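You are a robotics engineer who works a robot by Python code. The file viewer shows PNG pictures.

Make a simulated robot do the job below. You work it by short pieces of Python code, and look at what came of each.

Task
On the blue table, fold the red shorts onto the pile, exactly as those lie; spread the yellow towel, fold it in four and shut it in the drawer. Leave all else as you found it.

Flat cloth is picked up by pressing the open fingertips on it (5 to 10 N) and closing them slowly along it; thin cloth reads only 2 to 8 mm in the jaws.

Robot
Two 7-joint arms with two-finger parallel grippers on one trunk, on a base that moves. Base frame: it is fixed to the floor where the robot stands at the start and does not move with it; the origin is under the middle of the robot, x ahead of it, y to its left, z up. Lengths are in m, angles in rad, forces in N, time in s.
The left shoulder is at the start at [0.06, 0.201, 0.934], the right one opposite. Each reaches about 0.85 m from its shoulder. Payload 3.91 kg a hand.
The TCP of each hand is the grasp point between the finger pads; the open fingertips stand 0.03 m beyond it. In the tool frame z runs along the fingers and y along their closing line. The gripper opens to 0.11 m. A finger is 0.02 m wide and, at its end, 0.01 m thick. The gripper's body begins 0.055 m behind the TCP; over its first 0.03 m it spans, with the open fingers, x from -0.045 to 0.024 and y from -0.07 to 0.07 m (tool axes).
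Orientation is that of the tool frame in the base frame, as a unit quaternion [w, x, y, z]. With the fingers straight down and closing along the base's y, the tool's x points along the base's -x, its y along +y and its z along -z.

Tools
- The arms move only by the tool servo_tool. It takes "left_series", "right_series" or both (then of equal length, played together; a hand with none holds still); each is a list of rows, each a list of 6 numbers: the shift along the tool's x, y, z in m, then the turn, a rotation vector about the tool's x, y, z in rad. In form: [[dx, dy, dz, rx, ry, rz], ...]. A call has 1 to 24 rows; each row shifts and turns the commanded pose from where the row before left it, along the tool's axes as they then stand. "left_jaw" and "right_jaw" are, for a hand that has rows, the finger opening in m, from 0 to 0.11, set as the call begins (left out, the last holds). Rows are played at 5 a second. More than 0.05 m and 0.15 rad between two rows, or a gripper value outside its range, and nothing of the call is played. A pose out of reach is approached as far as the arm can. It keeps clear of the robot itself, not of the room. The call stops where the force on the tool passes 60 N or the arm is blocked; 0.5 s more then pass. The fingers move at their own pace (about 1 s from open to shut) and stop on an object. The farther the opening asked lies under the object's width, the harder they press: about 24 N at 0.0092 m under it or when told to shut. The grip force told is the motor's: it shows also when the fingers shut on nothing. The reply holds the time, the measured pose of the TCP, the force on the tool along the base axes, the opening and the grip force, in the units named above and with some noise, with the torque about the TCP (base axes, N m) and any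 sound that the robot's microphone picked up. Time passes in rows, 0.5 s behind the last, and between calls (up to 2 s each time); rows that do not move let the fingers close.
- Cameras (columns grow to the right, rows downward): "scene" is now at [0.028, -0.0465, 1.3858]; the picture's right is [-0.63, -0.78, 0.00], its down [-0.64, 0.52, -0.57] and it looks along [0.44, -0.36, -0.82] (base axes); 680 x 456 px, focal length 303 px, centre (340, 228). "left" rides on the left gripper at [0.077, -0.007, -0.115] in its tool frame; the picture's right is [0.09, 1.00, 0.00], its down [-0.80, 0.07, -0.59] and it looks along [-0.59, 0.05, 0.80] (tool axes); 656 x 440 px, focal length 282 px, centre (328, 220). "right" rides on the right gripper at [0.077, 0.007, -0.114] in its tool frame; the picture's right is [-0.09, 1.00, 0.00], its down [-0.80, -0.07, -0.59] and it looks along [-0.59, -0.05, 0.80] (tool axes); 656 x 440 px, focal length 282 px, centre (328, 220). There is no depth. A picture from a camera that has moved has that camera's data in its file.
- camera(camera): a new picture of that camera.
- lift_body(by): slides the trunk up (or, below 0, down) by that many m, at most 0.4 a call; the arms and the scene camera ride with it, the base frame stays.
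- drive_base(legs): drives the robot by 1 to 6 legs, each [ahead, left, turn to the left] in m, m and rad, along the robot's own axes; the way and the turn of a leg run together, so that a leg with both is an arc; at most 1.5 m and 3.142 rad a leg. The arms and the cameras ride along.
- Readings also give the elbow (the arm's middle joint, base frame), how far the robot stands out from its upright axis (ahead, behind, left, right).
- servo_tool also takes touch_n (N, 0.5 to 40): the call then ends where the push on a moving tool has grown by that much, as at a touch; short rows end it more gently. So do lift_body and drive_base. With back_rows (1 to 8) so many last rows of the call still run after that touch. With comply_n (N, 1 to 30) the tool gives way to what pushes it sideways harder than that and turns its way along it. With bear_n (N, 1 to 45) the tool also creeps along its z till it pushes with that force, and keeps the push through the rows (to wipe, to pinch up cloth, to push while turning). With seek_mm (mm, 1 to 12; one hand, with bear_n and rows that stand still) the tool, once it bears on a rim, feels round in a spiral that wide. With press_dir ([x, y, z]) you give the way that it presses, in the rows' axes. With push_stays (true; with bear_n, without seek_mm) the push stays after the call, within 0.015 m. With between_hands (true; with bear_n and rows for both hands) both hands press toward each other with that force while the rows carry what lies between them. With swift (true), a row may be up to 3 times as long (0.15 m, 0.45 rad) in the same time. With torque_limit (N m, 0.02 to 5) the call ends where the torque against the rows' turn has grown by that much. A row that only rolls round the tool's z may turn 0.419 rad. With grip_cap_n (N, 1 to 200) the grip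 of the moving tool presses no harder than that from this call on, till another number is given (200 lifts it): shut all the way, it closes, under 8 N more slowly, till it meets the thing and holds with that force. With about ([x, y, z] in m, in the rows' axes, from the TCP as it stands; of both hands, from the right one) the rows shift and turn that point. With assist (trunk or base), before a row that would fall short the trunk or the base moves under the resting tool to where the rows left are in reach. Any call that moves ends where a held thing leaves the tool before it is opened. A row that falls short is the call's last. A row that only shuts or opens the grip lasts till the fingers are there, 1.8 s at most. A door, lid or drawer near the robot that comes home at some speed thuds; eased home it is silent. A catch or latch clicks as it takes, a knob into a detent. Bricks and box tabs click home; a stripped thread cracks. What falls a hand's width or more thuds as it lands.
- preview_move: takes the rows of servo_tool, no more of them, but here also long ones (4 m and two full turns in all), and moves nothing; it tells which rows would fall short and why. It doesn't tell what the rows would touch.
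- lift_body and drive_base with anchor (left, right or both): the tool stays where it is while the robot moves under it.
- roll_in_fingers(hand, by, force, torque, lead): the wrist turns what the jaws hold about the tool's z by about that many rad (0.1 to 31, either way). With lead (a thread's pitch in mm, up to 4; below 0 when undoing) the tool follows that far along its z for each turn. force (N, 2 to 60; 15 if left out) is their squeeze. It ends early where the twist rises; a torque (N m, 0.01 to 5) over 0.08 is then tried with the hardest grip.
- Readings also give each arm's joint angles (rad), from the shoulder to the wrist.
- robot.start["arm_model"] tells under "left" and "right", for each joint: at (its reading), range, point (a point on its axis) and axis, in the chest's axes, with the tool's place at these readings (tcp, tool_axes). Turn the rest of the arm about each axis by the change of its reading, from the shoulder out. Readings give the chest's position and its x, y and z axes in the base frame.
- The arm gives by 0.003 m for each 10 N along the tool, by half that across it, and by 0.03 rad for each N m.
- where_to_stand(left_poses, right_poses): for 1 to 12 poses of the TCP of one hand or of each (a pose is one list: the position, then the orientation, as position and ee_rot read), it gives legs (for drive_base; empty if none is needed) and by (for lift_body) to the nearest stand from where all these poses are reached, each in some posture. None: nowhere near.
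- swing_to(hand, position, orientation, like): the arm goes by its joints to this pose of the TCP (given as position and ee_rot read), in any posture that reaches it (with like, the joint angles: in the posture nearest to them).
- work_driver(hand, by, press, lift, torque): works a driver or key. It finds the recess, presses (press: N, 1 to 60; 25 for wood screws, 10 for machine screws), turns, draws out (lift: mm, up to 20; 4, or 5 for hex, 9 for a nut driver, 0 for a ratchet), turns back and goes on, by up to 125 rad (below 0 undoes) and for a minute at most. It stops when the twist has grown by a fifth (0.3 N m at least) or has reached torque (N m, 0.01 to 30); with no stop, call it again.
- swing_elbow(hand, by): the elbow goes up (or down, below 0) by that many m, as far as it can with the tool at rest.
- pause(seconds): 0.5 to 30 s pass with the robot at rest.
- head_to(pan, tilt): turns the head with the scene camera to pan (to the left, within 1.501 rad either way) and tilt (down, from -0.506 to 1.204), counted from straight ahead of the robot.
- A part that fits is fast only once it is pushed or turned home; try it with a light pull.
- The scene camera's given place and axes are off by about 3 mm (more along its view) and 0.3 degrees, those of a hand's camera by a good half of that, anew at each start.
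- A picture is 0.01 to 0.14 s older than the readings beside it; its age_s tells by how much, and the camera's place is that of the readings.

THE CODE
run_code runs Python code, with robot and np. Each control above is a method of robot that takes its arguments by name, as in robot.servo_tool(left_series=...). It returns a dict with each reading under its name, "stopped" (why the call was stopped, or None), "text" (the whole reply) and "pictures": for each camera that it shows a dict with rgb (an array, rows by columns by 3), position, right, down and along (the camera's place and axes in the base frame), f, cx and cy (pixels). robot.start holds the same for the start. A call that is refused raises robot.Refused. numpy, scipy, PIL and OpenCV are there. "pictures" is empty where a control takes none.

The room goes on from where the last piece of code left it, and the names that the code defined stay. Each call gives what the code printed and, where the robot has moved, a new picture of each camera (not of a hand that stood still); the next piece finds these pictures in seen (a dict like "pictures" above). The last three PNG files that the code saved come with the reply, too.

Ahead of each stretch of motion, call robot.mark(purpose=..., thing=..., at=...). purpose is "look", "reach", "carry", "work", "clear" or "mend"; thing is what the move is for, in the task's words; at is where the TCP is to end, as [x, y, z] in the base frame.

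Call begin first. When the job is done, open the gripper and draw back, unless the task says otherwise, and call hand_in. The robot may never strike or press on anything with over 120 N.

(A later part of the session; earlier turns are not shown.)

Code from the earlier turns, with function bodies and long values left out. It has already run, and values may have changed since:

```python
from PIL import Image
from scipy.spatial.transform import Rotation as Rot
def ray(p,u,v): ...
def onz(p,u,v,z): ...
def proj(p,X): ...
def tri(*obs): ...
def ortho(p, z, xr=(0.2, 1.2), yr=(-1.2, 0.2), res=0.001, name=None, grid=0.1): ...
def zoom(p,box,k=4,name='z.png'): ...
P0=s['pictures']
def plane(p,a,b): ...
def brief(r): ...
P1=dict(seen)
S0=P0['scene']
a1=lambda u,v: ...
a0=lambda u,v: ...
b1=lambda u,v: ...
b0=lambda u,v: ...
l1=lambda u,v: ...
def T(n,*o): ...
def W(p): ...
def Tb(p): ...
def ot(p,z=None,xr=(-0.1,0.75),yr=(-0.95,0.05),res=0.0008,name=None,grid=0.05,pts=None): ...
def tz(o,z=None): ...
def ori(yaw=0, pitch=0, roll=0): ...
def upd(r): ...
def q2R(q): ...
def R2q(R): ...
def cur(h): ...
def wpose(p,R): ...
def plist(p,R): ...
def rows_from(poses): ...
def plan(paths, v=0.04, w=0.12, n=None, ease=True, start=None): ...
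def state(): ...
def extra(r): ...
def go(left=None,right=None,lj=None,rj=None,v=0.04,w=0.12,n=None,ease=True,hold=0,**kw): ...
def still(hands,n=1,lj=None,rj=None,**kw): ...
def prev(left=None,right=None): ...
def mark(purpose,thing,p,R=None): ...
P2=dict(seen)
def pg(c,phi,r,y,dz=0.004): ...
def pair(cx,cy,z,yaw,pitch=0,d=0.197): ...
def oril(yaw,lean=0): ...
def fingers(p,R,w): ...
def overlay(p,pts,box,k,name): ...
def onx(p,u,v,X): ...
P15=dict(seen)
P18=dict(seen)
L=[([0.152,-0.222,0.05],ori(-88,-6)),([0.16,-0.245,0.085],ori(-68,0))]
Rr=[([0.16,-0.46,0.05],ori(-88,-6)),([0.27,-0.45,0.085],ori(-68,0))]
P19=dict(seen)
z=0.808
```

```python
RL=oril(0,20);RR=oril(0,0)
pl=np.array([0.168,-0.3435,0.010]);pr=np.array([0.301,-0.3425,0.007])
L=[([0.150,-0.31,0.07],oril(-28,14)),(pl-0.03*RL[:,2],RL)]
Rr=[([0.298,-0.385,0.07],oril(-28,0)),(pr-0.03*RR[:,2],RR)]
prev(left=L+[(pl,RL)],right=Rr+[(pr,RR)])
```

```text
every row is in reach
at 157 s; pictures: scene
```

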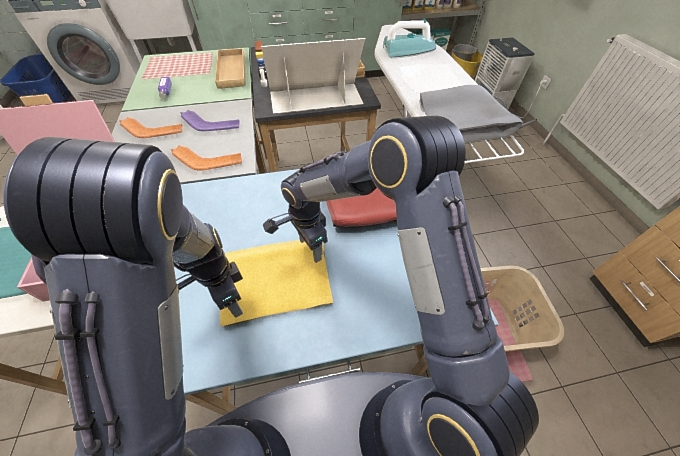

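```python
mark("reach","yellow towel",pr,RR)
r=go(left=L+[(pl-0.009*RL[:,2],RL)],right=Rr+[(pr-0.009*RR[:,2],RR)],v=0.028,w=0.11)
mark("work","yellow towel",pr,RR)
r=still(['left','right'],n=5,bear_n=8)
r=still(['left','right'],n=6,lj=0.0,rj=0.0,bear_n=8,grip_cap_n=7.8)
r=still(['left','right'],n=1,lj=0.0,rj=0.0,grip_cap_n=200)
```

```text
> left joints allow a turn about the tool's z of: [4.887, -4.887]
  > right joints allow a turn about the tool's z of: [2.618, -4.014]
left tip [ 0.1646 -0.3434  0.0186] z [ 0.34  0.   -0.94] x [-0.94 -0.   -0.34] F [-0.1  0.8  0. ] w 0.0655 g 0.1 q [-0.53, 0.96, -0.2, 2.18, 1.03, -0.34, -0.66]
right tip [ 0.3013 -0.3429  0.0159] z [ 0.    0.01 -1.  ] x [-1. -0. -0.] F [-0.2 -0.5 -0.2] w 0.0655 g 0.1 q [-0.36, 1.34, 0.2, 1.09, -0.63, 0.97, 0.84]
base [-0.24  -0.416] hd -0.3 chest z 1.1137 t 160.5 stopped None
  > left joints allow a turn about the tool's z of: [4.887, -4.887]
  > right joints allow a turn about the tool's z of: [2.618, -4.014]
left tip [ 0.1679 -0.3432  0.0092] z [ 0.34  0.   -0.94] x [-0.94 -0.   -0.34] F [-1.9  0.9  5.2] w 0.0655 g 0.1 q [-0.5, 0.99, -0.19, 2.16, 1.0, -0.35, -0.64]
right tip [ 0.3015 -0.3423  0.0083] z [ 0.    0.01 -1.  ] x [-1.  0. -0.] F [-0.2 -0.2  7.8] w 0.0655 g 0.1 q [-0.36, 1.35, 0.19, 1.09, -0.63, 0.95, 0.84]
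base [-0.24  -0.416] hd -0.3 chest z 1.1139 t 161.8 stopped None
  > left joints allow a turn about the tool's z of: [4.887, -4.887]
  > right joints allow a turn about the tool's z of: [2.618, -4.014]
left tip [ 0.169  -0.3436  0.009 ] z [ 0.35  0.   -0.94] x [-0.94 -0.01 -0.35] F [-0.2 -0.7  9.8] w 0.0155 g 6.0 q [-0.5, 0.99, -0.18, 2.16, 0.98, -0.36, -0.62]
right tip [ 0.3014 -0.3428  0.0087] z [ 0.01 -0.   -1.  ] x [-1.    0.   -0.01] F [ 0.5 -1.8  7.7] w 0.0185 g 6.1 q [-0.36, 1.35, 0.18, 1.09, -0.63, 0.96, 0.85]
base [-0.24  -0.416] hd -0.3 chest z 1.1138 t 167.9 stopped None
  > left joints allow a turn about the tool's z of: [4.887, -4.887]
  > right joints allow a turn about the tool's z of: [2.618, -4.014]
left tip [ 0.1692 -0.3427  0.009 ] z [ 0.34 -0.   -0.94] x [-0.94 -0.01 -0.34] F [-0.4  0.8  8.3] w 0.0086 g 21.1 q [-0.5, 0.99, -0.19, 2.16, 0.99, -0.35, -0.63]
right tip [ 0.3016 -0.3412  0.0087] z [ 0.01  0.   -1.  ] x [-1.   -0.01 -0.01] F [-0.2  1.9  7.7] w 0.0097 g 24.2 q [-0.36, 1.35, 0.18, 1.09, -0.63, 0.95, 0.84]
base [-0.24  -0.416] hd -0.3 chest z 1.1138 t 169.3 stopped None
at 169 s; pictures: scene, right, left
```

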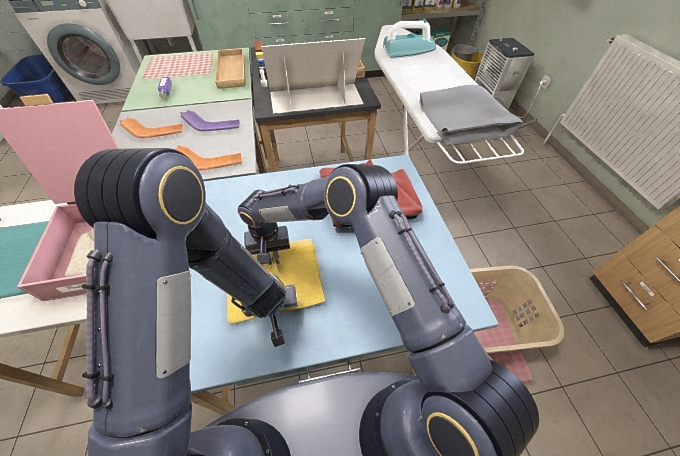

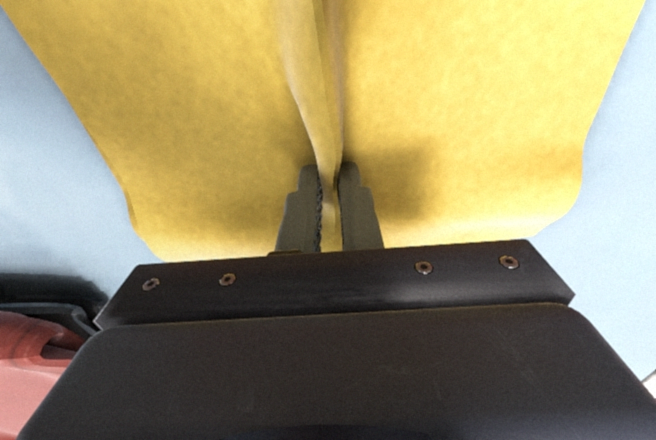

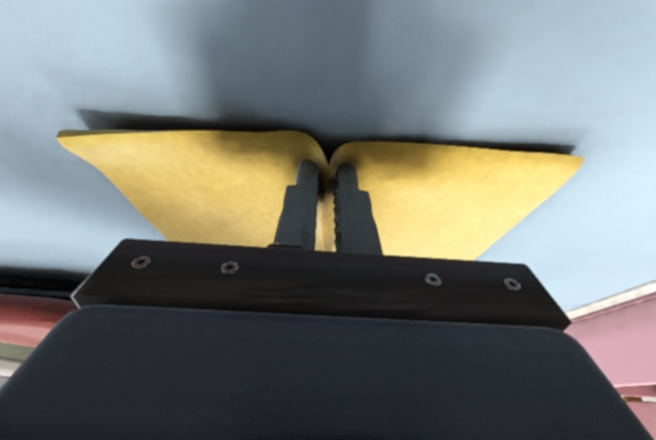

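```python
gl=cur('left');gr=cur('right');gc=(gl[0]+gr[0])/2
def rigid(c,yaw=0,pitch=0):
    M=Rot.from_rotvec([0,-np.radians(pitch),0]).as_matrix()@Rot.from_rotvec([0,0,np.radians(yaw)]).as_matrix()
    return (np.array(c)+M@(gl[0]-gc),M@gl[1]),(np.array(c)+M@(gr[0]-gc),M@gr[1])
Wp=[rigid([0.236,-0.343,0.10]),rigid([0.25,-0.36,0.16],-25),rigid([0.29,-0.41,0.175],-90,12)]
L=[w[0] for w in Wp];Rr=[w[1] for w in Wp]
prev(left=L,right=Rr)
mark("work","yellow towel",Rr[-1][0])
r=go(left=L,right=Rr,v=0.022,w=0.1)
```

```text
every row is in reach
  > left joints allow a turn about the tool's z of: [2.269, -5.236]
  > right joints allow a turn about the tool's z of: [1.92, -5.585]
left tip [ 0.289  -0.3456  0.1722] z [ 0.2  -0.34 -0.92] x [ 0.06  0.94 -0.33] F [-0.1 -1.5 -0.3] w 0.0082 g 20.2 q [-0.64, 0.74, -0.67, 1.7, 0.65, 0.71, -1.96]
right tip [ 0.2904 -0.4768  0.1713] z [ 0.2  -0.01 -0.98] x [-0.01  1.   -0.01] F [ 0.   2.6 -0.5] w 0.0086 g 22.2 q [-0.51, 0.74, -0.19, 1.6, -0.4, 0.77, 2.18]
base [-0.24  -0.416] hd -0.3 chest z 1.1137 t 174.2 stopped None
at 174 s; pictures: scene, right, left
```

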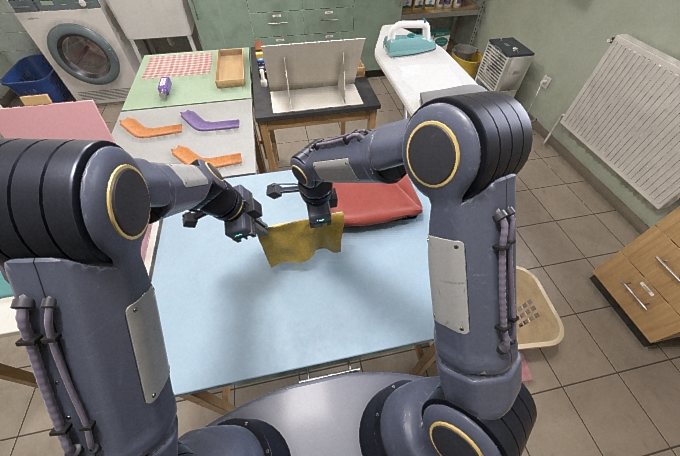

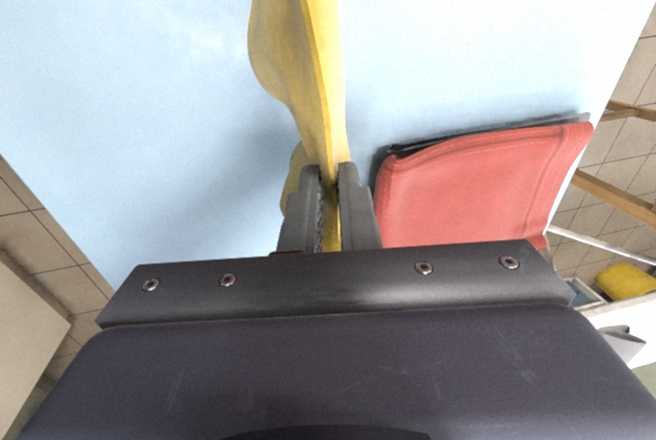

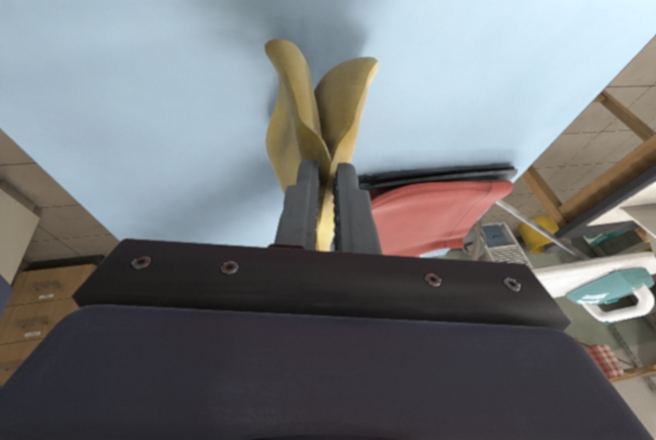

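```python
P20=dict(seen)
zoom(P20['scene'],(240,195,370,285),10,'a.png')
zoom(P20['right'],(230,0,400,260),4,'b.png')
# floor things behind
print('blue thing',[tz((P15['left'],*uv),0.05) for uv in [(40,0),(85,112),(60,122)]],[tz((P15['left'],*uv),0.25) for uv in [(40,0),(85,112)]])
print('cabinet',tz((S0,574,415),0.0),tz((P2['right'],52,118),0.0),tz((P20['right'],70,322),0.0))
print('yellow/red',tz((P2['left'],632,165),0.0),tz((P2['left'],520,245),0.1))
zoom(P15['left'],(0,0,280,260),4,'c.png')
```

```text
blue thing [array([-1.155, -0.195]), array([-1.161, -0.558]), array([-1.326, -0.626])] [array([-0.884, -0.183]), array([-0.888, -0.466])]
cabinet [-0.915 -0.636] [-0.941 -0.622] [-0.96  -1.573]
yellow/red [-1.04   0.254] [-0.708  0.611]
at 174 s; pictures: a.png, b.png, c.png
```

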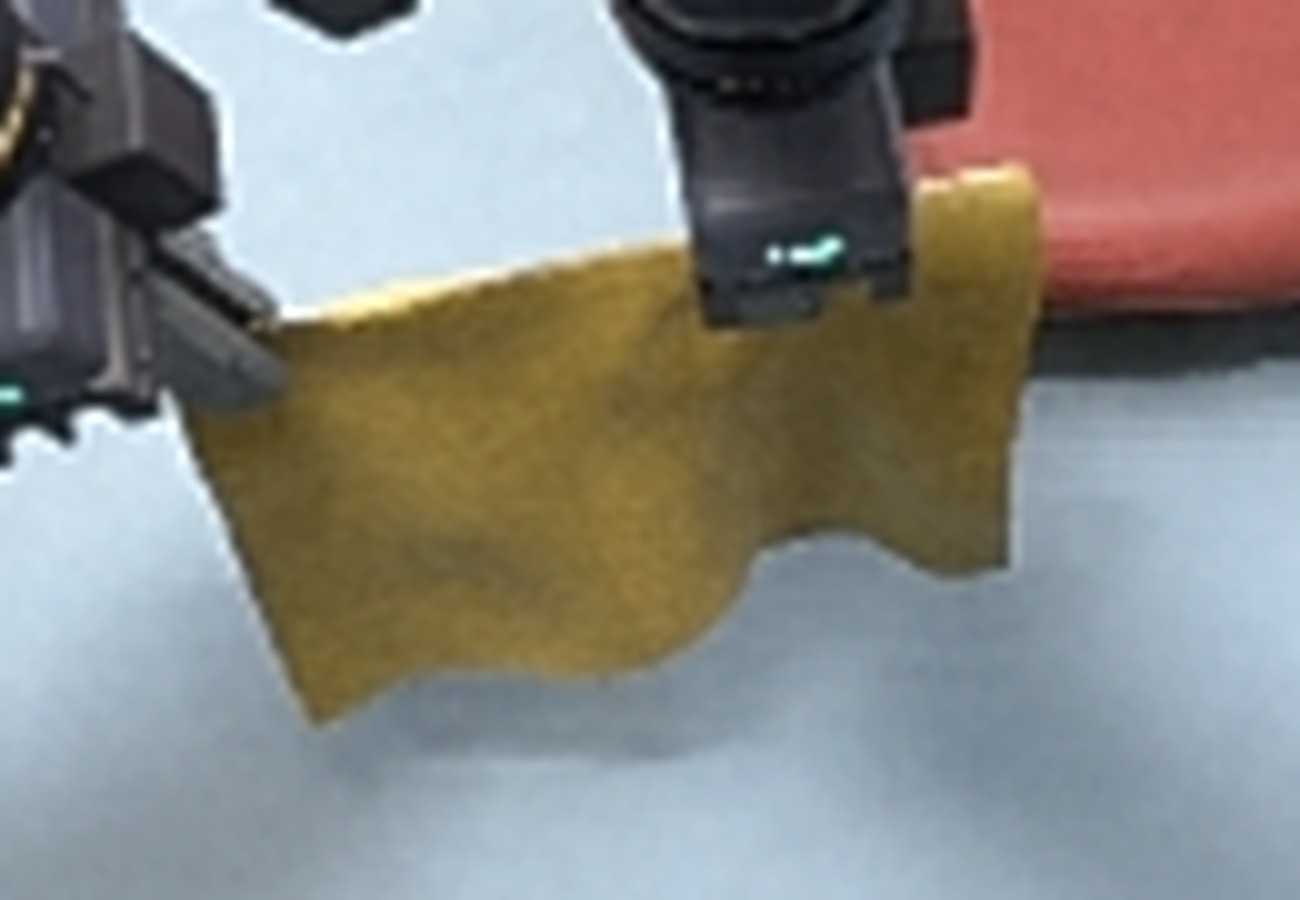

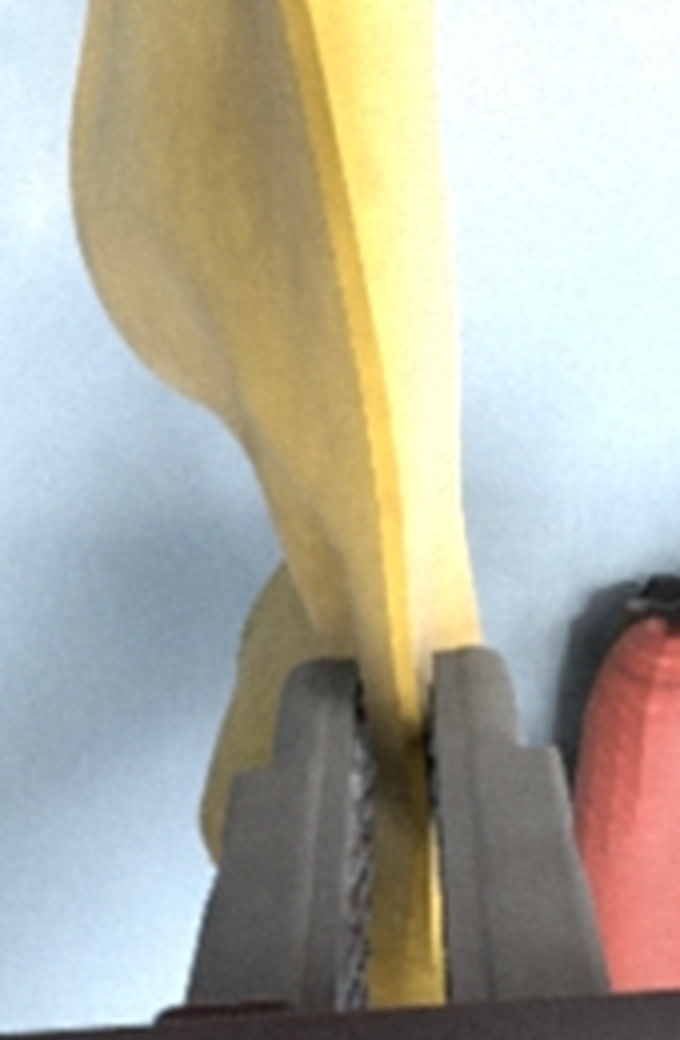

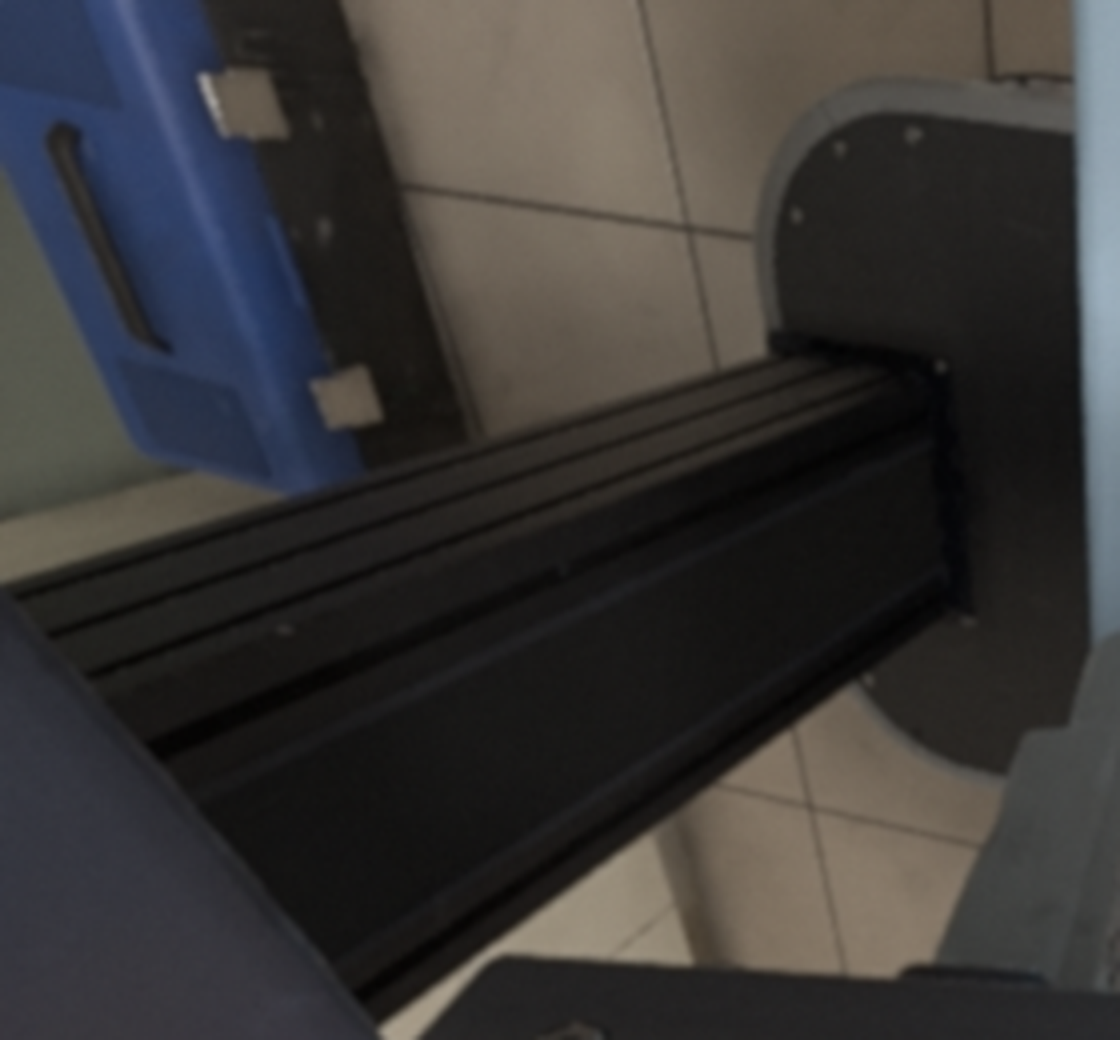

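```python
print([tz((P15['left'],*uv),0.0) for uv in [(85,0),(100,46),(120,108)]])
Wp=[rigid([0.235,-0.43,0.150],-90,33)]
L=[w[0] for w in Wp];Rr=[w[1] for w in Wp]
mark("work","yellow towel",[-0.012,-0.496,0.02],ori(-90,55))
r=go(left=L,right=Rr,v=0.022,w=0.08)
r=upd(robot.drive_base(legs=[[-0.30,-0.015,0.005]],anchor='both'));extra(r);state()
```

```text
[array([-1.025, -0.183]), array([-1.027, -0.316]), array([-1.032, -0.535])]
  > left joints allow a turn about the tool's z of: [2.967, -6.283]
  > right joints allow a turn about the tool's z of: [3.84, -6.283]
left tip [ 0.2345 -0.3633  0.1496] z [ 0.5  -0.35 -0.79] x [ 0.19  0.94 -0.3 ] F [ 0.1 -2.6  0.2] w 0.0078 g 19.8 q [-0.07, 0.57, 0.19, 2.18, 0.82, -0.2, -2.43]
right tip [ 0.2353 -0.4955  0.15  ] z [ 0.54 -0.01 -0.84] x [ 0.01  1.   -0.01] F [-0.7  4.9 -0.8] w 0.0084 g 21.8 q [-1.09, 0.81, -0.82, 2.14, -0.69, 0.02, 2.7]
base [-0.24  -0.416] hd -0.3 chest z 1.1141 t 176.6 stopped None
left tip [ 0.2322 -0.364   0.1485] z [ 0.51 -0.35 -0.79] x [ 0.19  0.94 -0.29] F [-0.2 -2.2  0.1] w 0.0078 g 19.9 q [-0.3, 1.22, -0.54, 0.83, 0.73, 0.68, -2.01]
right tip [ 0.2324 -0.4959  0.1489] z [ 0.54 -0.01 -0.84] x [ 0.    1.   -0.01] F [-0.6  3.8 -0.5] w 0.0084 g 21.3 q [-0.28, 1.22, -0.12, 0.78, -0.54, 0.7, 2.08]
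base [-0.542 -0.434] hd 0.1 chest z 1.1137 t 183.4 stopped None
at 184 s; pictures: scene, right, left
```

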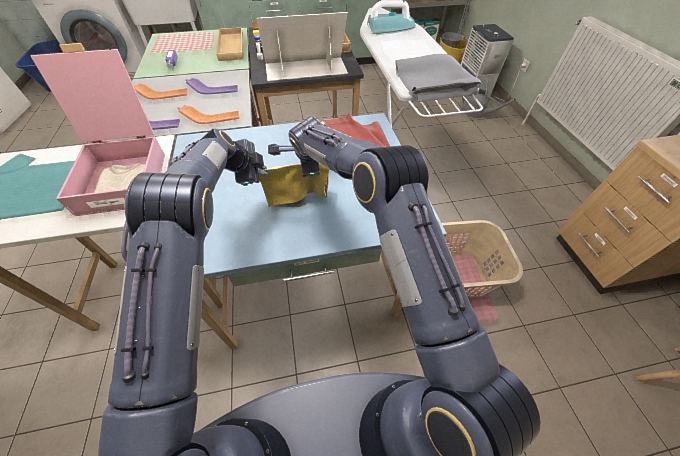

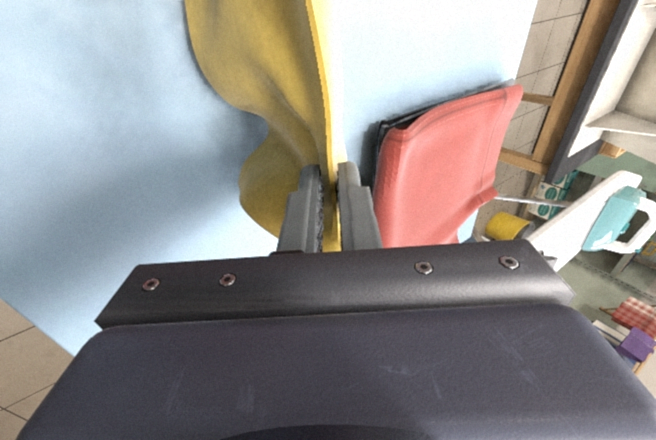

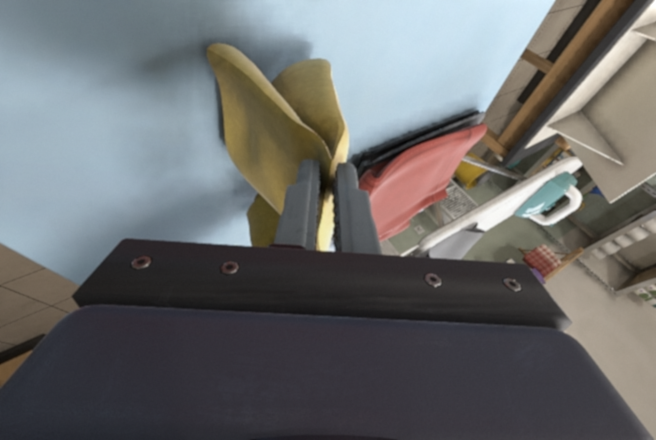

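```python
Wp=[rigid([0.195,-0.43,0.118],-90,36),rigid([0.14,-0.43,0.095],-90,40),rigid([0.07,-0.43,0.062],-90,45)]
L=[w[0] for w in Wp];Rr=[w[1] for w in Wp]
r=go(left=L,right=Rr,v=0.02,w=0.08)
```

```text
> left joints allow a turn about the tool's z of: [2.269, -6.283]
  > right joints allow a turn about the tool's z of: [3.665, -6.283]
left tip [ 0.0685 -0.3643  0.0613] z [ 0.66 -0.34 -0.67] x [ 0.24  0.94 -0.25] F [-0.3 -1.2  0.2] w 0.0076 g 19.6 q [0.33, 1.08, 0.49, 1.78, 0.44, -0.43, -2.56]
right tip [ 0.0699 -0.4954  0.0628] z [ 0.7  -0.01 -0.71] x [ 0.    1.   -0.01] F [-0.9  3.6 -0.7] w 0.0084 g 21.1 q [-0.89, 1.33, -0.87, 1.75, -0.3, -0.28, 2.55]
base [-0.542 -0.434] hd 0.1 chest z 1.1138 t 186.9 stopped None
at 187 s; pictures: scene, right, left
```

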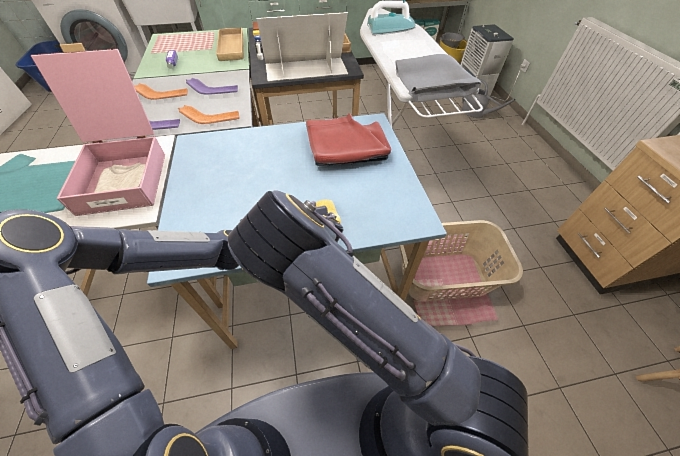

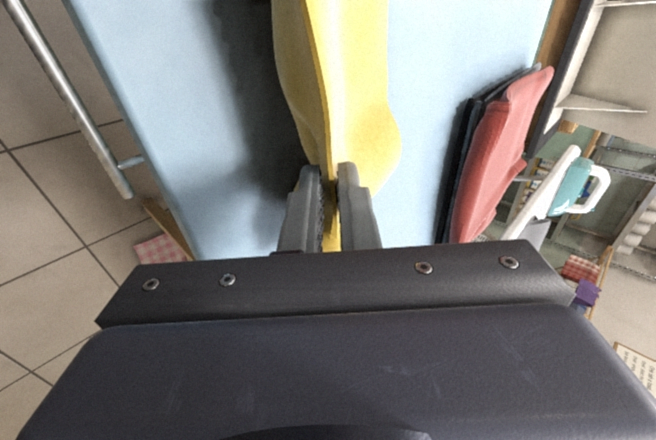

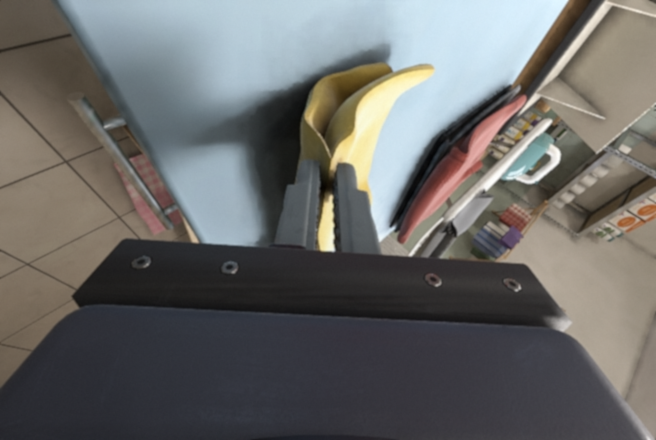

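```python
Wp=[rigid([0.025,-0.43,0.036],-90,50),rigid([-0.008,-0.43,0.017],-90,55)]
L=[w[0] for w in Wp];Rr=[w[1] for w in Wp]
prev(left=L,right=Rr)
r=go(left=L,right=Rr,v=0.018,w=0.08)
mark("clear","yellow towel",[-0.08,-0.496,0.06],ori(-90,55))
r=still(['left','right'],n=1,lj=0.04,rj=0.04)
```

```text
every row is in reach
  > left joints allow a turn about the tool's z of: [1.222, -6.283]
  > right joints allow a turn about the tool's z of: [3.316, -0.524]
left tip [-0.0075 -0.3636  0.0173] z [ 0.77 -0.35 -0.53] x [ 0.28  0.94 -0.21] F [ 0.4 -1.8  2. ] w 0.0078 g 19.8 q [0.57, 1.32, 0.57, 2.04, -0.07, -0.88, -2.48]
right tip [-0.0064 -0.4956  0.0173] z [ 0.82 -0.01 -0.57] x [ 0.    1.   -0.01] F [-0.2  4.5  0. ] w 0.0084 g 21.3 q [-1.12, 1.68, -0.9, 2.0, 0.2, -0.67, 2.51]
base [-0.542 -0.434] hd 0.1 chest z 1.1134 t 189.0 stopped None
  > left joints allow a turn about the tool's z of: [1.222, -6.283]
  > right joints allow a turn about the tool's z of: [3.316, -0.524]
left tip [-0.008  -0.3635  0.0161] z [ 0.77 -0.34 -0.54] x [ 0.28  0.94 -0.2 ] F [-0.2  0.7  0.1] w 0.0397 g 0.1 q [0.56, 1.32, 0.56, 2.04, -0.06, -0.89, -2.48]
right tip [-0.0071 -0.4971  0.0165] z [ 0.82 -0.01 -0.57] x [ 0.    1.   -0.01] F [-0.9  1.7 -0.6] w 0.0403 g 0.2 q [-1.12, 1.68, -0.9, 2.0, 0.2, -0.68, 2.51]
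base [-0.542 -0.434] hd 0.1 chest z 1.1133 t 189.9 stopped None
at 190 s; pictures: scene, right, left
```

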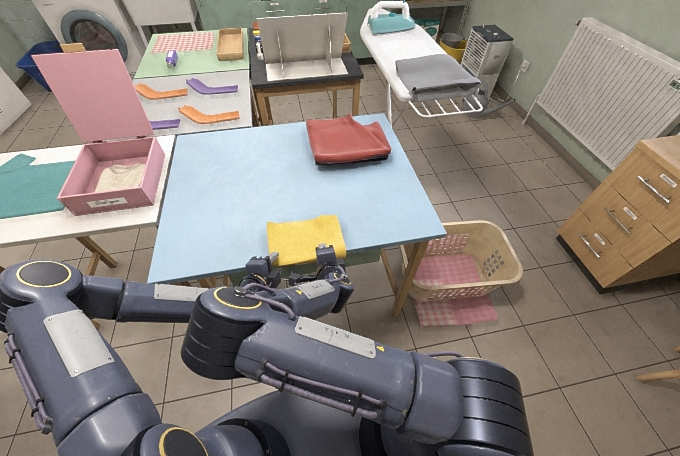

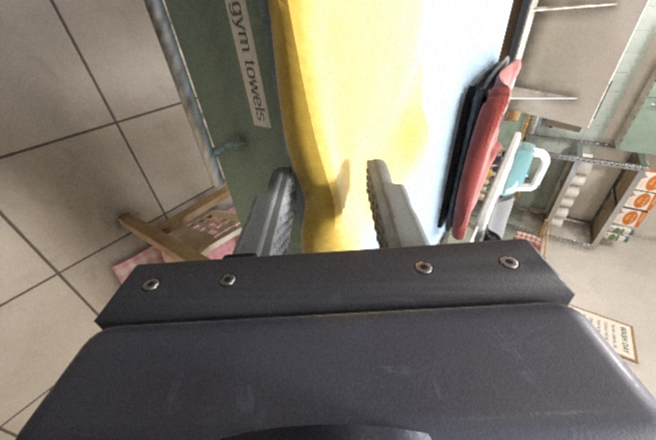

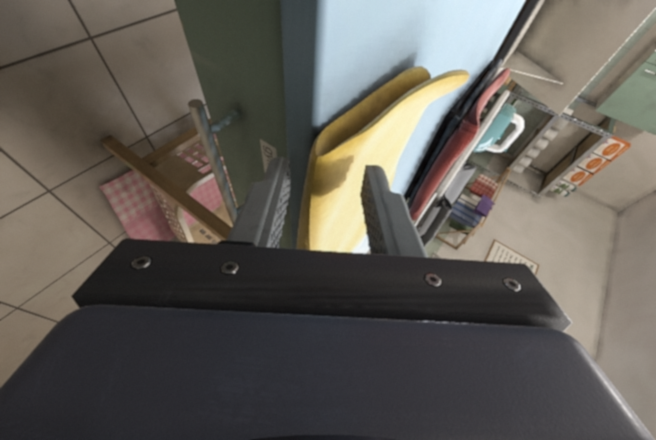

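```python
P22=dict(seen)
print(Tb(T('bar left',(P22['left'],195,103),(P0['right'],318,165),(P1['right'],548,58))))
print(Tb(T('bar right',(P0['right'],182,197),(P1['right'],432,70))))
print(Tb(T('post left base',(P22['left'],234,116),(P0['right'],304,194))))
print(Tb(T('post right at bar',(P22['right'],217,151),(P1['right'],447,71))))
zoom(P22['left'],(150,0,400,260),4,'a.png')
zoom(P22['right'],(130,0,430,260),4,'b.png')
zoom(P22['scene'],(240,190,380,300),8,'c.png')
```

```text
bar left [ 0.359  -0.3901  0.708 ] [[2.4, 1.2], [1.1, -1.5], [-0.7, 0.2]]
[-0.01082844 -0.36496034  0.708024  ]
bar right [ 0.3843 -0.5494  0.7119] [[-0.4, -0.6], [0.1, 0.5]]
[-0.0110582  -0.52622473  0.7118564 ]
post left base [ 0.395  -0.4123  0.7042] [[2.4, -1.0], [-0.8, -1.7]]
[ 0.02118568 -0.39261858  0.70420607]
post right at bar [ 0.3857 -0.525   0.7085] [[-2.1, 1.9], [0.7, 1.4]]
[-0.00586391 -0.50243128  0.70846949]
at 190 s; pictures: a.png, b.png, c.png
```

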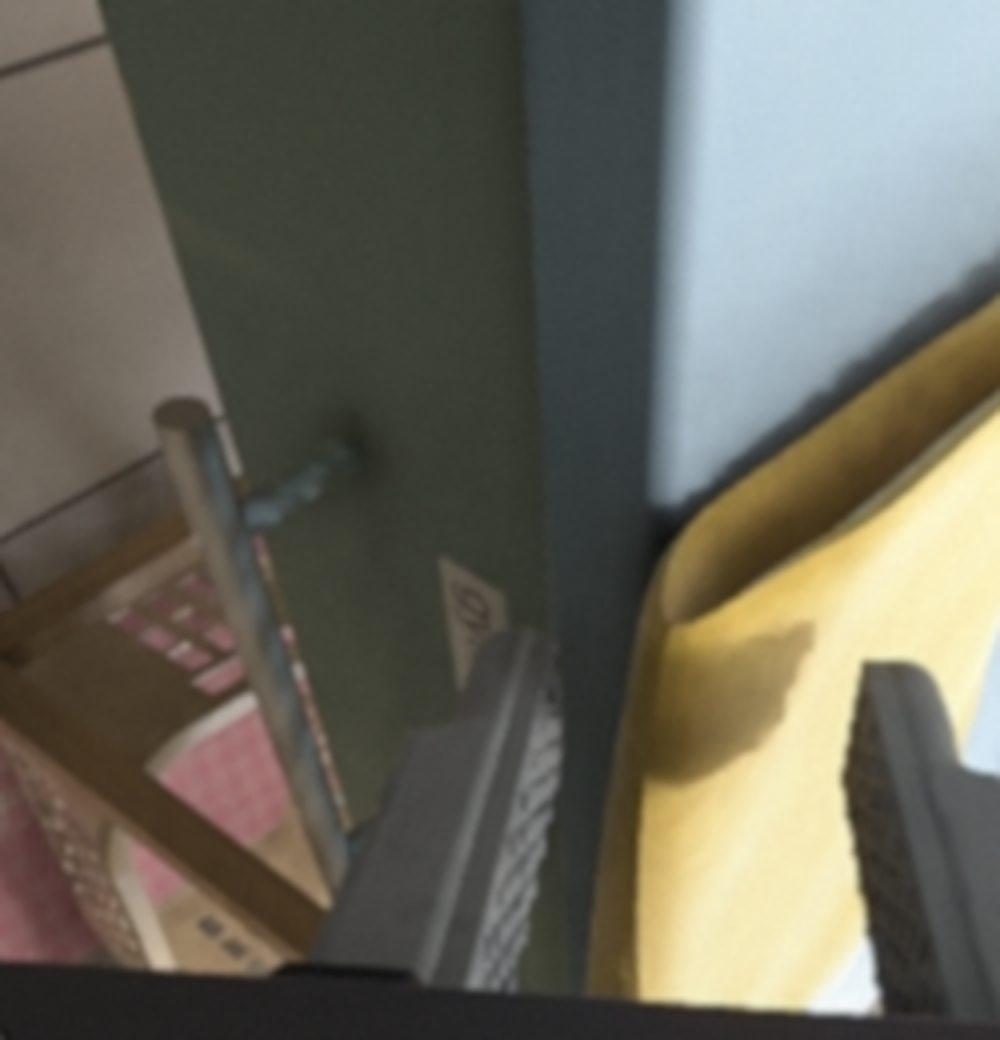

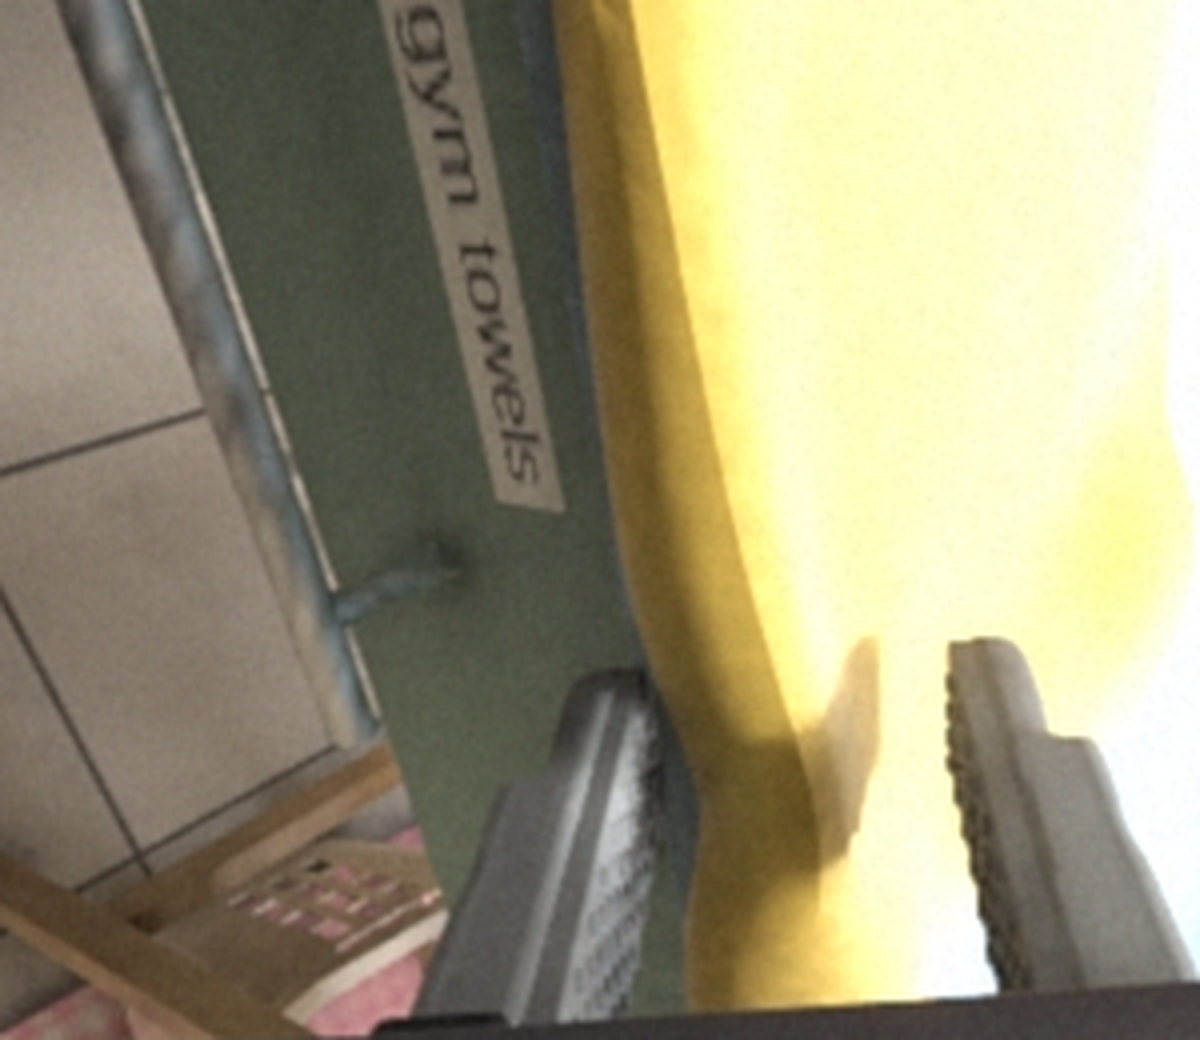

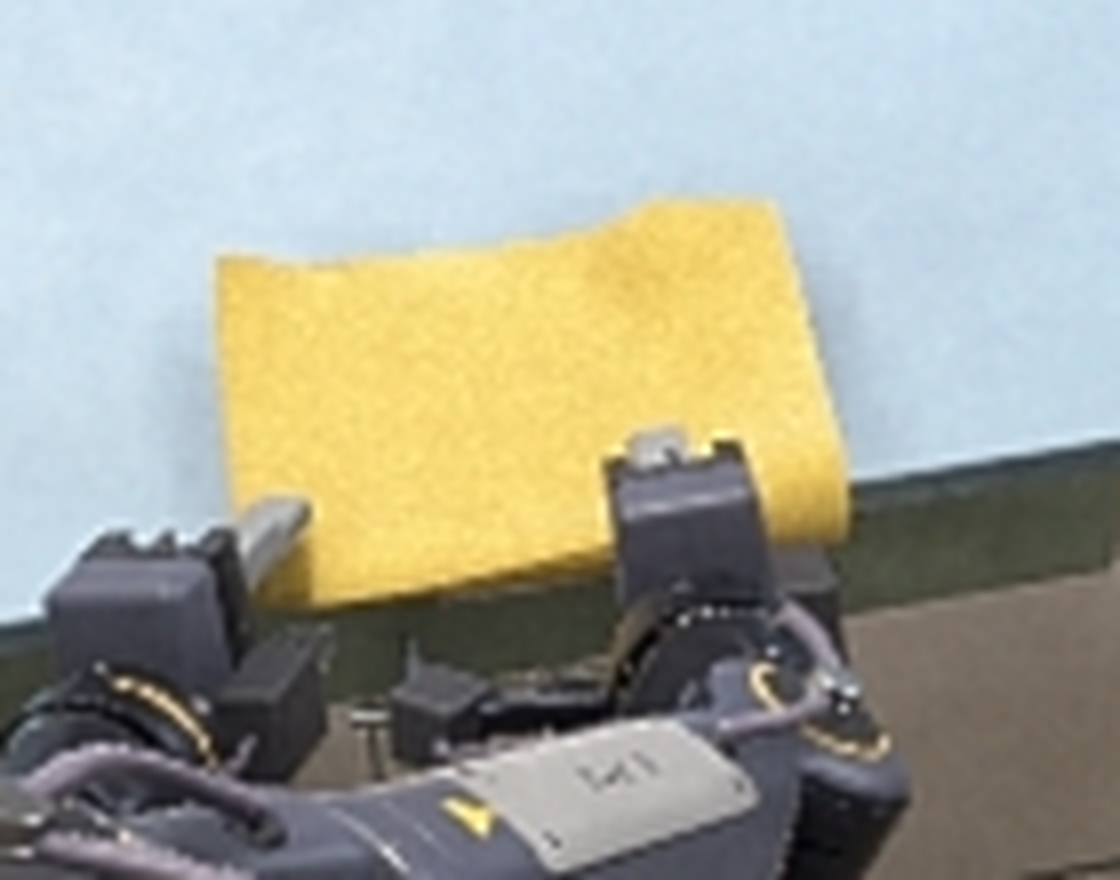

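```python
BAR=np.array([-0.010,-0.445,-0.092])
def hp(dx,pitch,yawv=0,back=0.0,y=-0.43):
    R=Rot.from_rotvec([0,0,np.radians(yawv)]).as_matrix()@ori(-90,pitch)
    return (np.array([BAR[0]+dx,y,BAR[2]])+(0.016-back)*R[:,2],R)
pl,Rl=cur('left');pr,Rr_=cur('right')
L=[(pl+[-0.04,0.012,0.008],Rl),hp(0,72,-12,0.06),hp(0,72,-12)]
Rlook=ori(-35,35)
Rr=[(pr+[-0.04,0,0.012],Rr_),([-0.04,-0.60,0.06],ori(-65,45)),([-0.01,-0.68,0.05],Rlook)]
prev(left=L,right=Rr)
def prev2(left=None,right=None):
    paths={h:x for h,x in (('left',left),('right',right)) if x is not None}
    res={h:rows_from([cur(h)]+[(np.array(p,float),R) for p,R in wp]) for h,wp in paths.items()}
    r=robot.preview_move(**{h+'_series':res[h] for h in res});print(r['text'] if isinstance(r,dict) else r)
for name,pull in [('rot',[hp(-0.06,66,-12),hp(-0.12,48,-12),hp(-0.18,28,-8),hp(-0.22,15,-4),hp(-0.26,5,0)]),
                  ('flat',[hp(-d,72,-12) for d in (0.06,0.12,0.18,0.22,0.26)]),
                  ('flat yaw',[hp(-d,75,-12-150*d) for d in (0.06,0.12,0.18,0.22,0.26)])]:
    print(name);prev2(left=L+pull,right=Rr+[Rr[-1]]*5)
```

```text
every row is in reach
rot
every row is in reach
flat
left hand would fall short: row 7, 8 (row 7: the arm would meet the robot's body; short by 0.025 m and 0.0 rad; the last pose is in reach with the trunk moved by -0.55 m; with assist the robot looks for a place from which the rows are in reach)
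flat yaw
every row is in reach
at 190 s; pictures: scene
```

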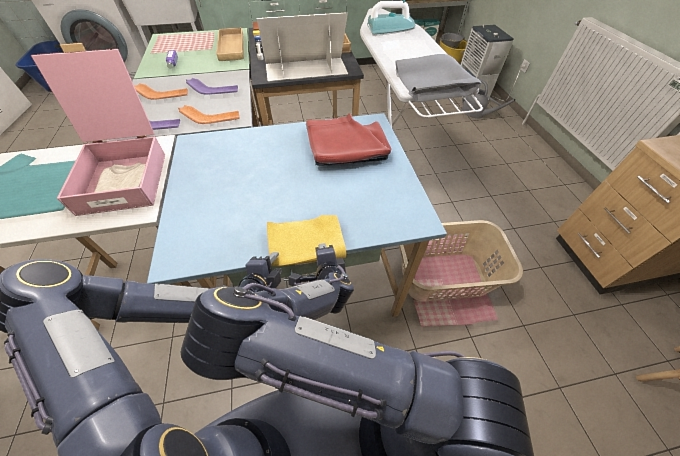

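```python
L=[(pl+[-0.04,0.014,0.010],Rl),([-0.075,-0.385,-0.025],oril(-90,8) if False else ori(-90,64)),hp(0,72,0,0.06,-0.435)]
Rr=[(pr+[-0.04,0,0.014],Rr_),([-0.045,-0.60,0.06],ori(-65,45)),([-0.01,-0.68,0.045],Rlook)]
prev(left=L,right=Rr)
mark("reach","drawer",*hp(0,72))
r=go(left=L,right=Rr,lj=0.045,v=0.025,w=0.11)
```

```text
every row is in reach
  > left joints allow a turn about the tool's z of: [1.222, -5.585]
  > right joints allow a turn about the tool's z of: [4.887, -5.411]
left tip [-0.052  -0.4356 -0.0774] z [ 0.95  0.01 -0.31] x [-0.01  1.   -0.  ] F [-0.5  0.9  0.3] w 0.0447 g 0.0 q [0.22, 1.93, 0.43, 1.69, -0.12, -1.71, -2.42]
right tip [-0.0097 -0.68    0.0443] z [ 0.58  0.01 -0.82] x [-0.67  0.58 -0.47] F [-0.5  1.3 -0.3] w 0.0403 g 0.1 q [-0.72, 1.54, -1.35, 2.02, -0.87, -0.96, 2.07]
base [-0.542 -0.434] hd 0.1 chest z 1.1138 t 193.0 stopped None
at 193 s; pictures: scene, right, left
```

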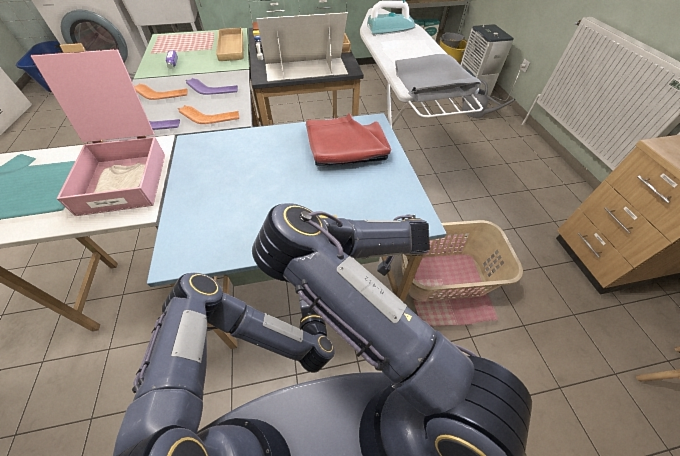

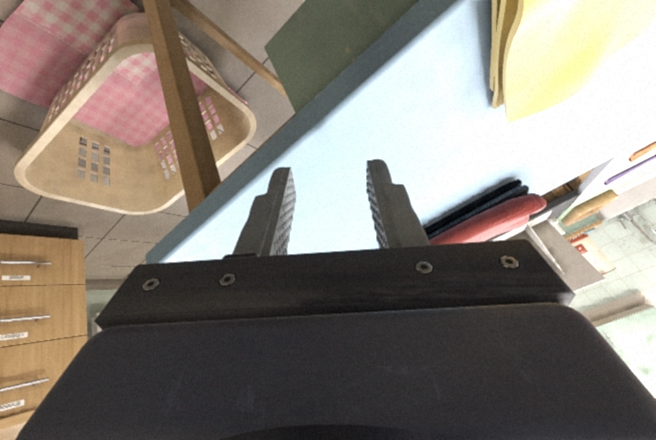

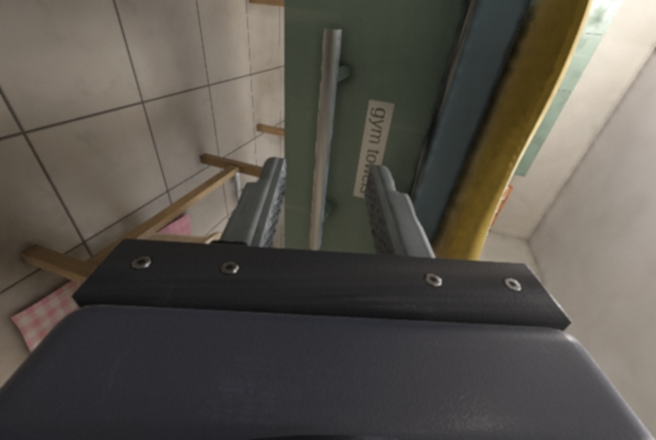

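```python
P23=dict(seen)
im=Image.fromarray(P23['right']['rgb']).crop((460,0,656,140)).resize((1372,980),Image.LANCZOS)
a=np.array(im).astype(float)/255;Image.fromarray((a**2.0*255).astype(np.uint8)).save('a.png')
overlay(P23['left'],[[BAR[0],y,BAR[2]] for y in (-0.365,-0.392,-0.435,-0.502,-0.526)],(240,0,440,260),4,'b.png')
print(Tb(T('bar left',(P23['left'],333,30),(P22['left'],195,103))))
print([tz((P23['right'],*uv),z) for uv,z in [((493,107),0.804),((508,122),0.82),((508,122),0.83)]])
```

```text
bar left [ 0.3598 -0.3912  0.7044] [[-0.2, -0.3], [0.2, 0.2]]
[-0.01020566 -0.36619652  0.70444248]
[array([ 0.121, -0.564]), array([ 0.13 , -0.561]), array([ 0.105, -0.567])]
at 193 s; pictures: a.png, b.png
```

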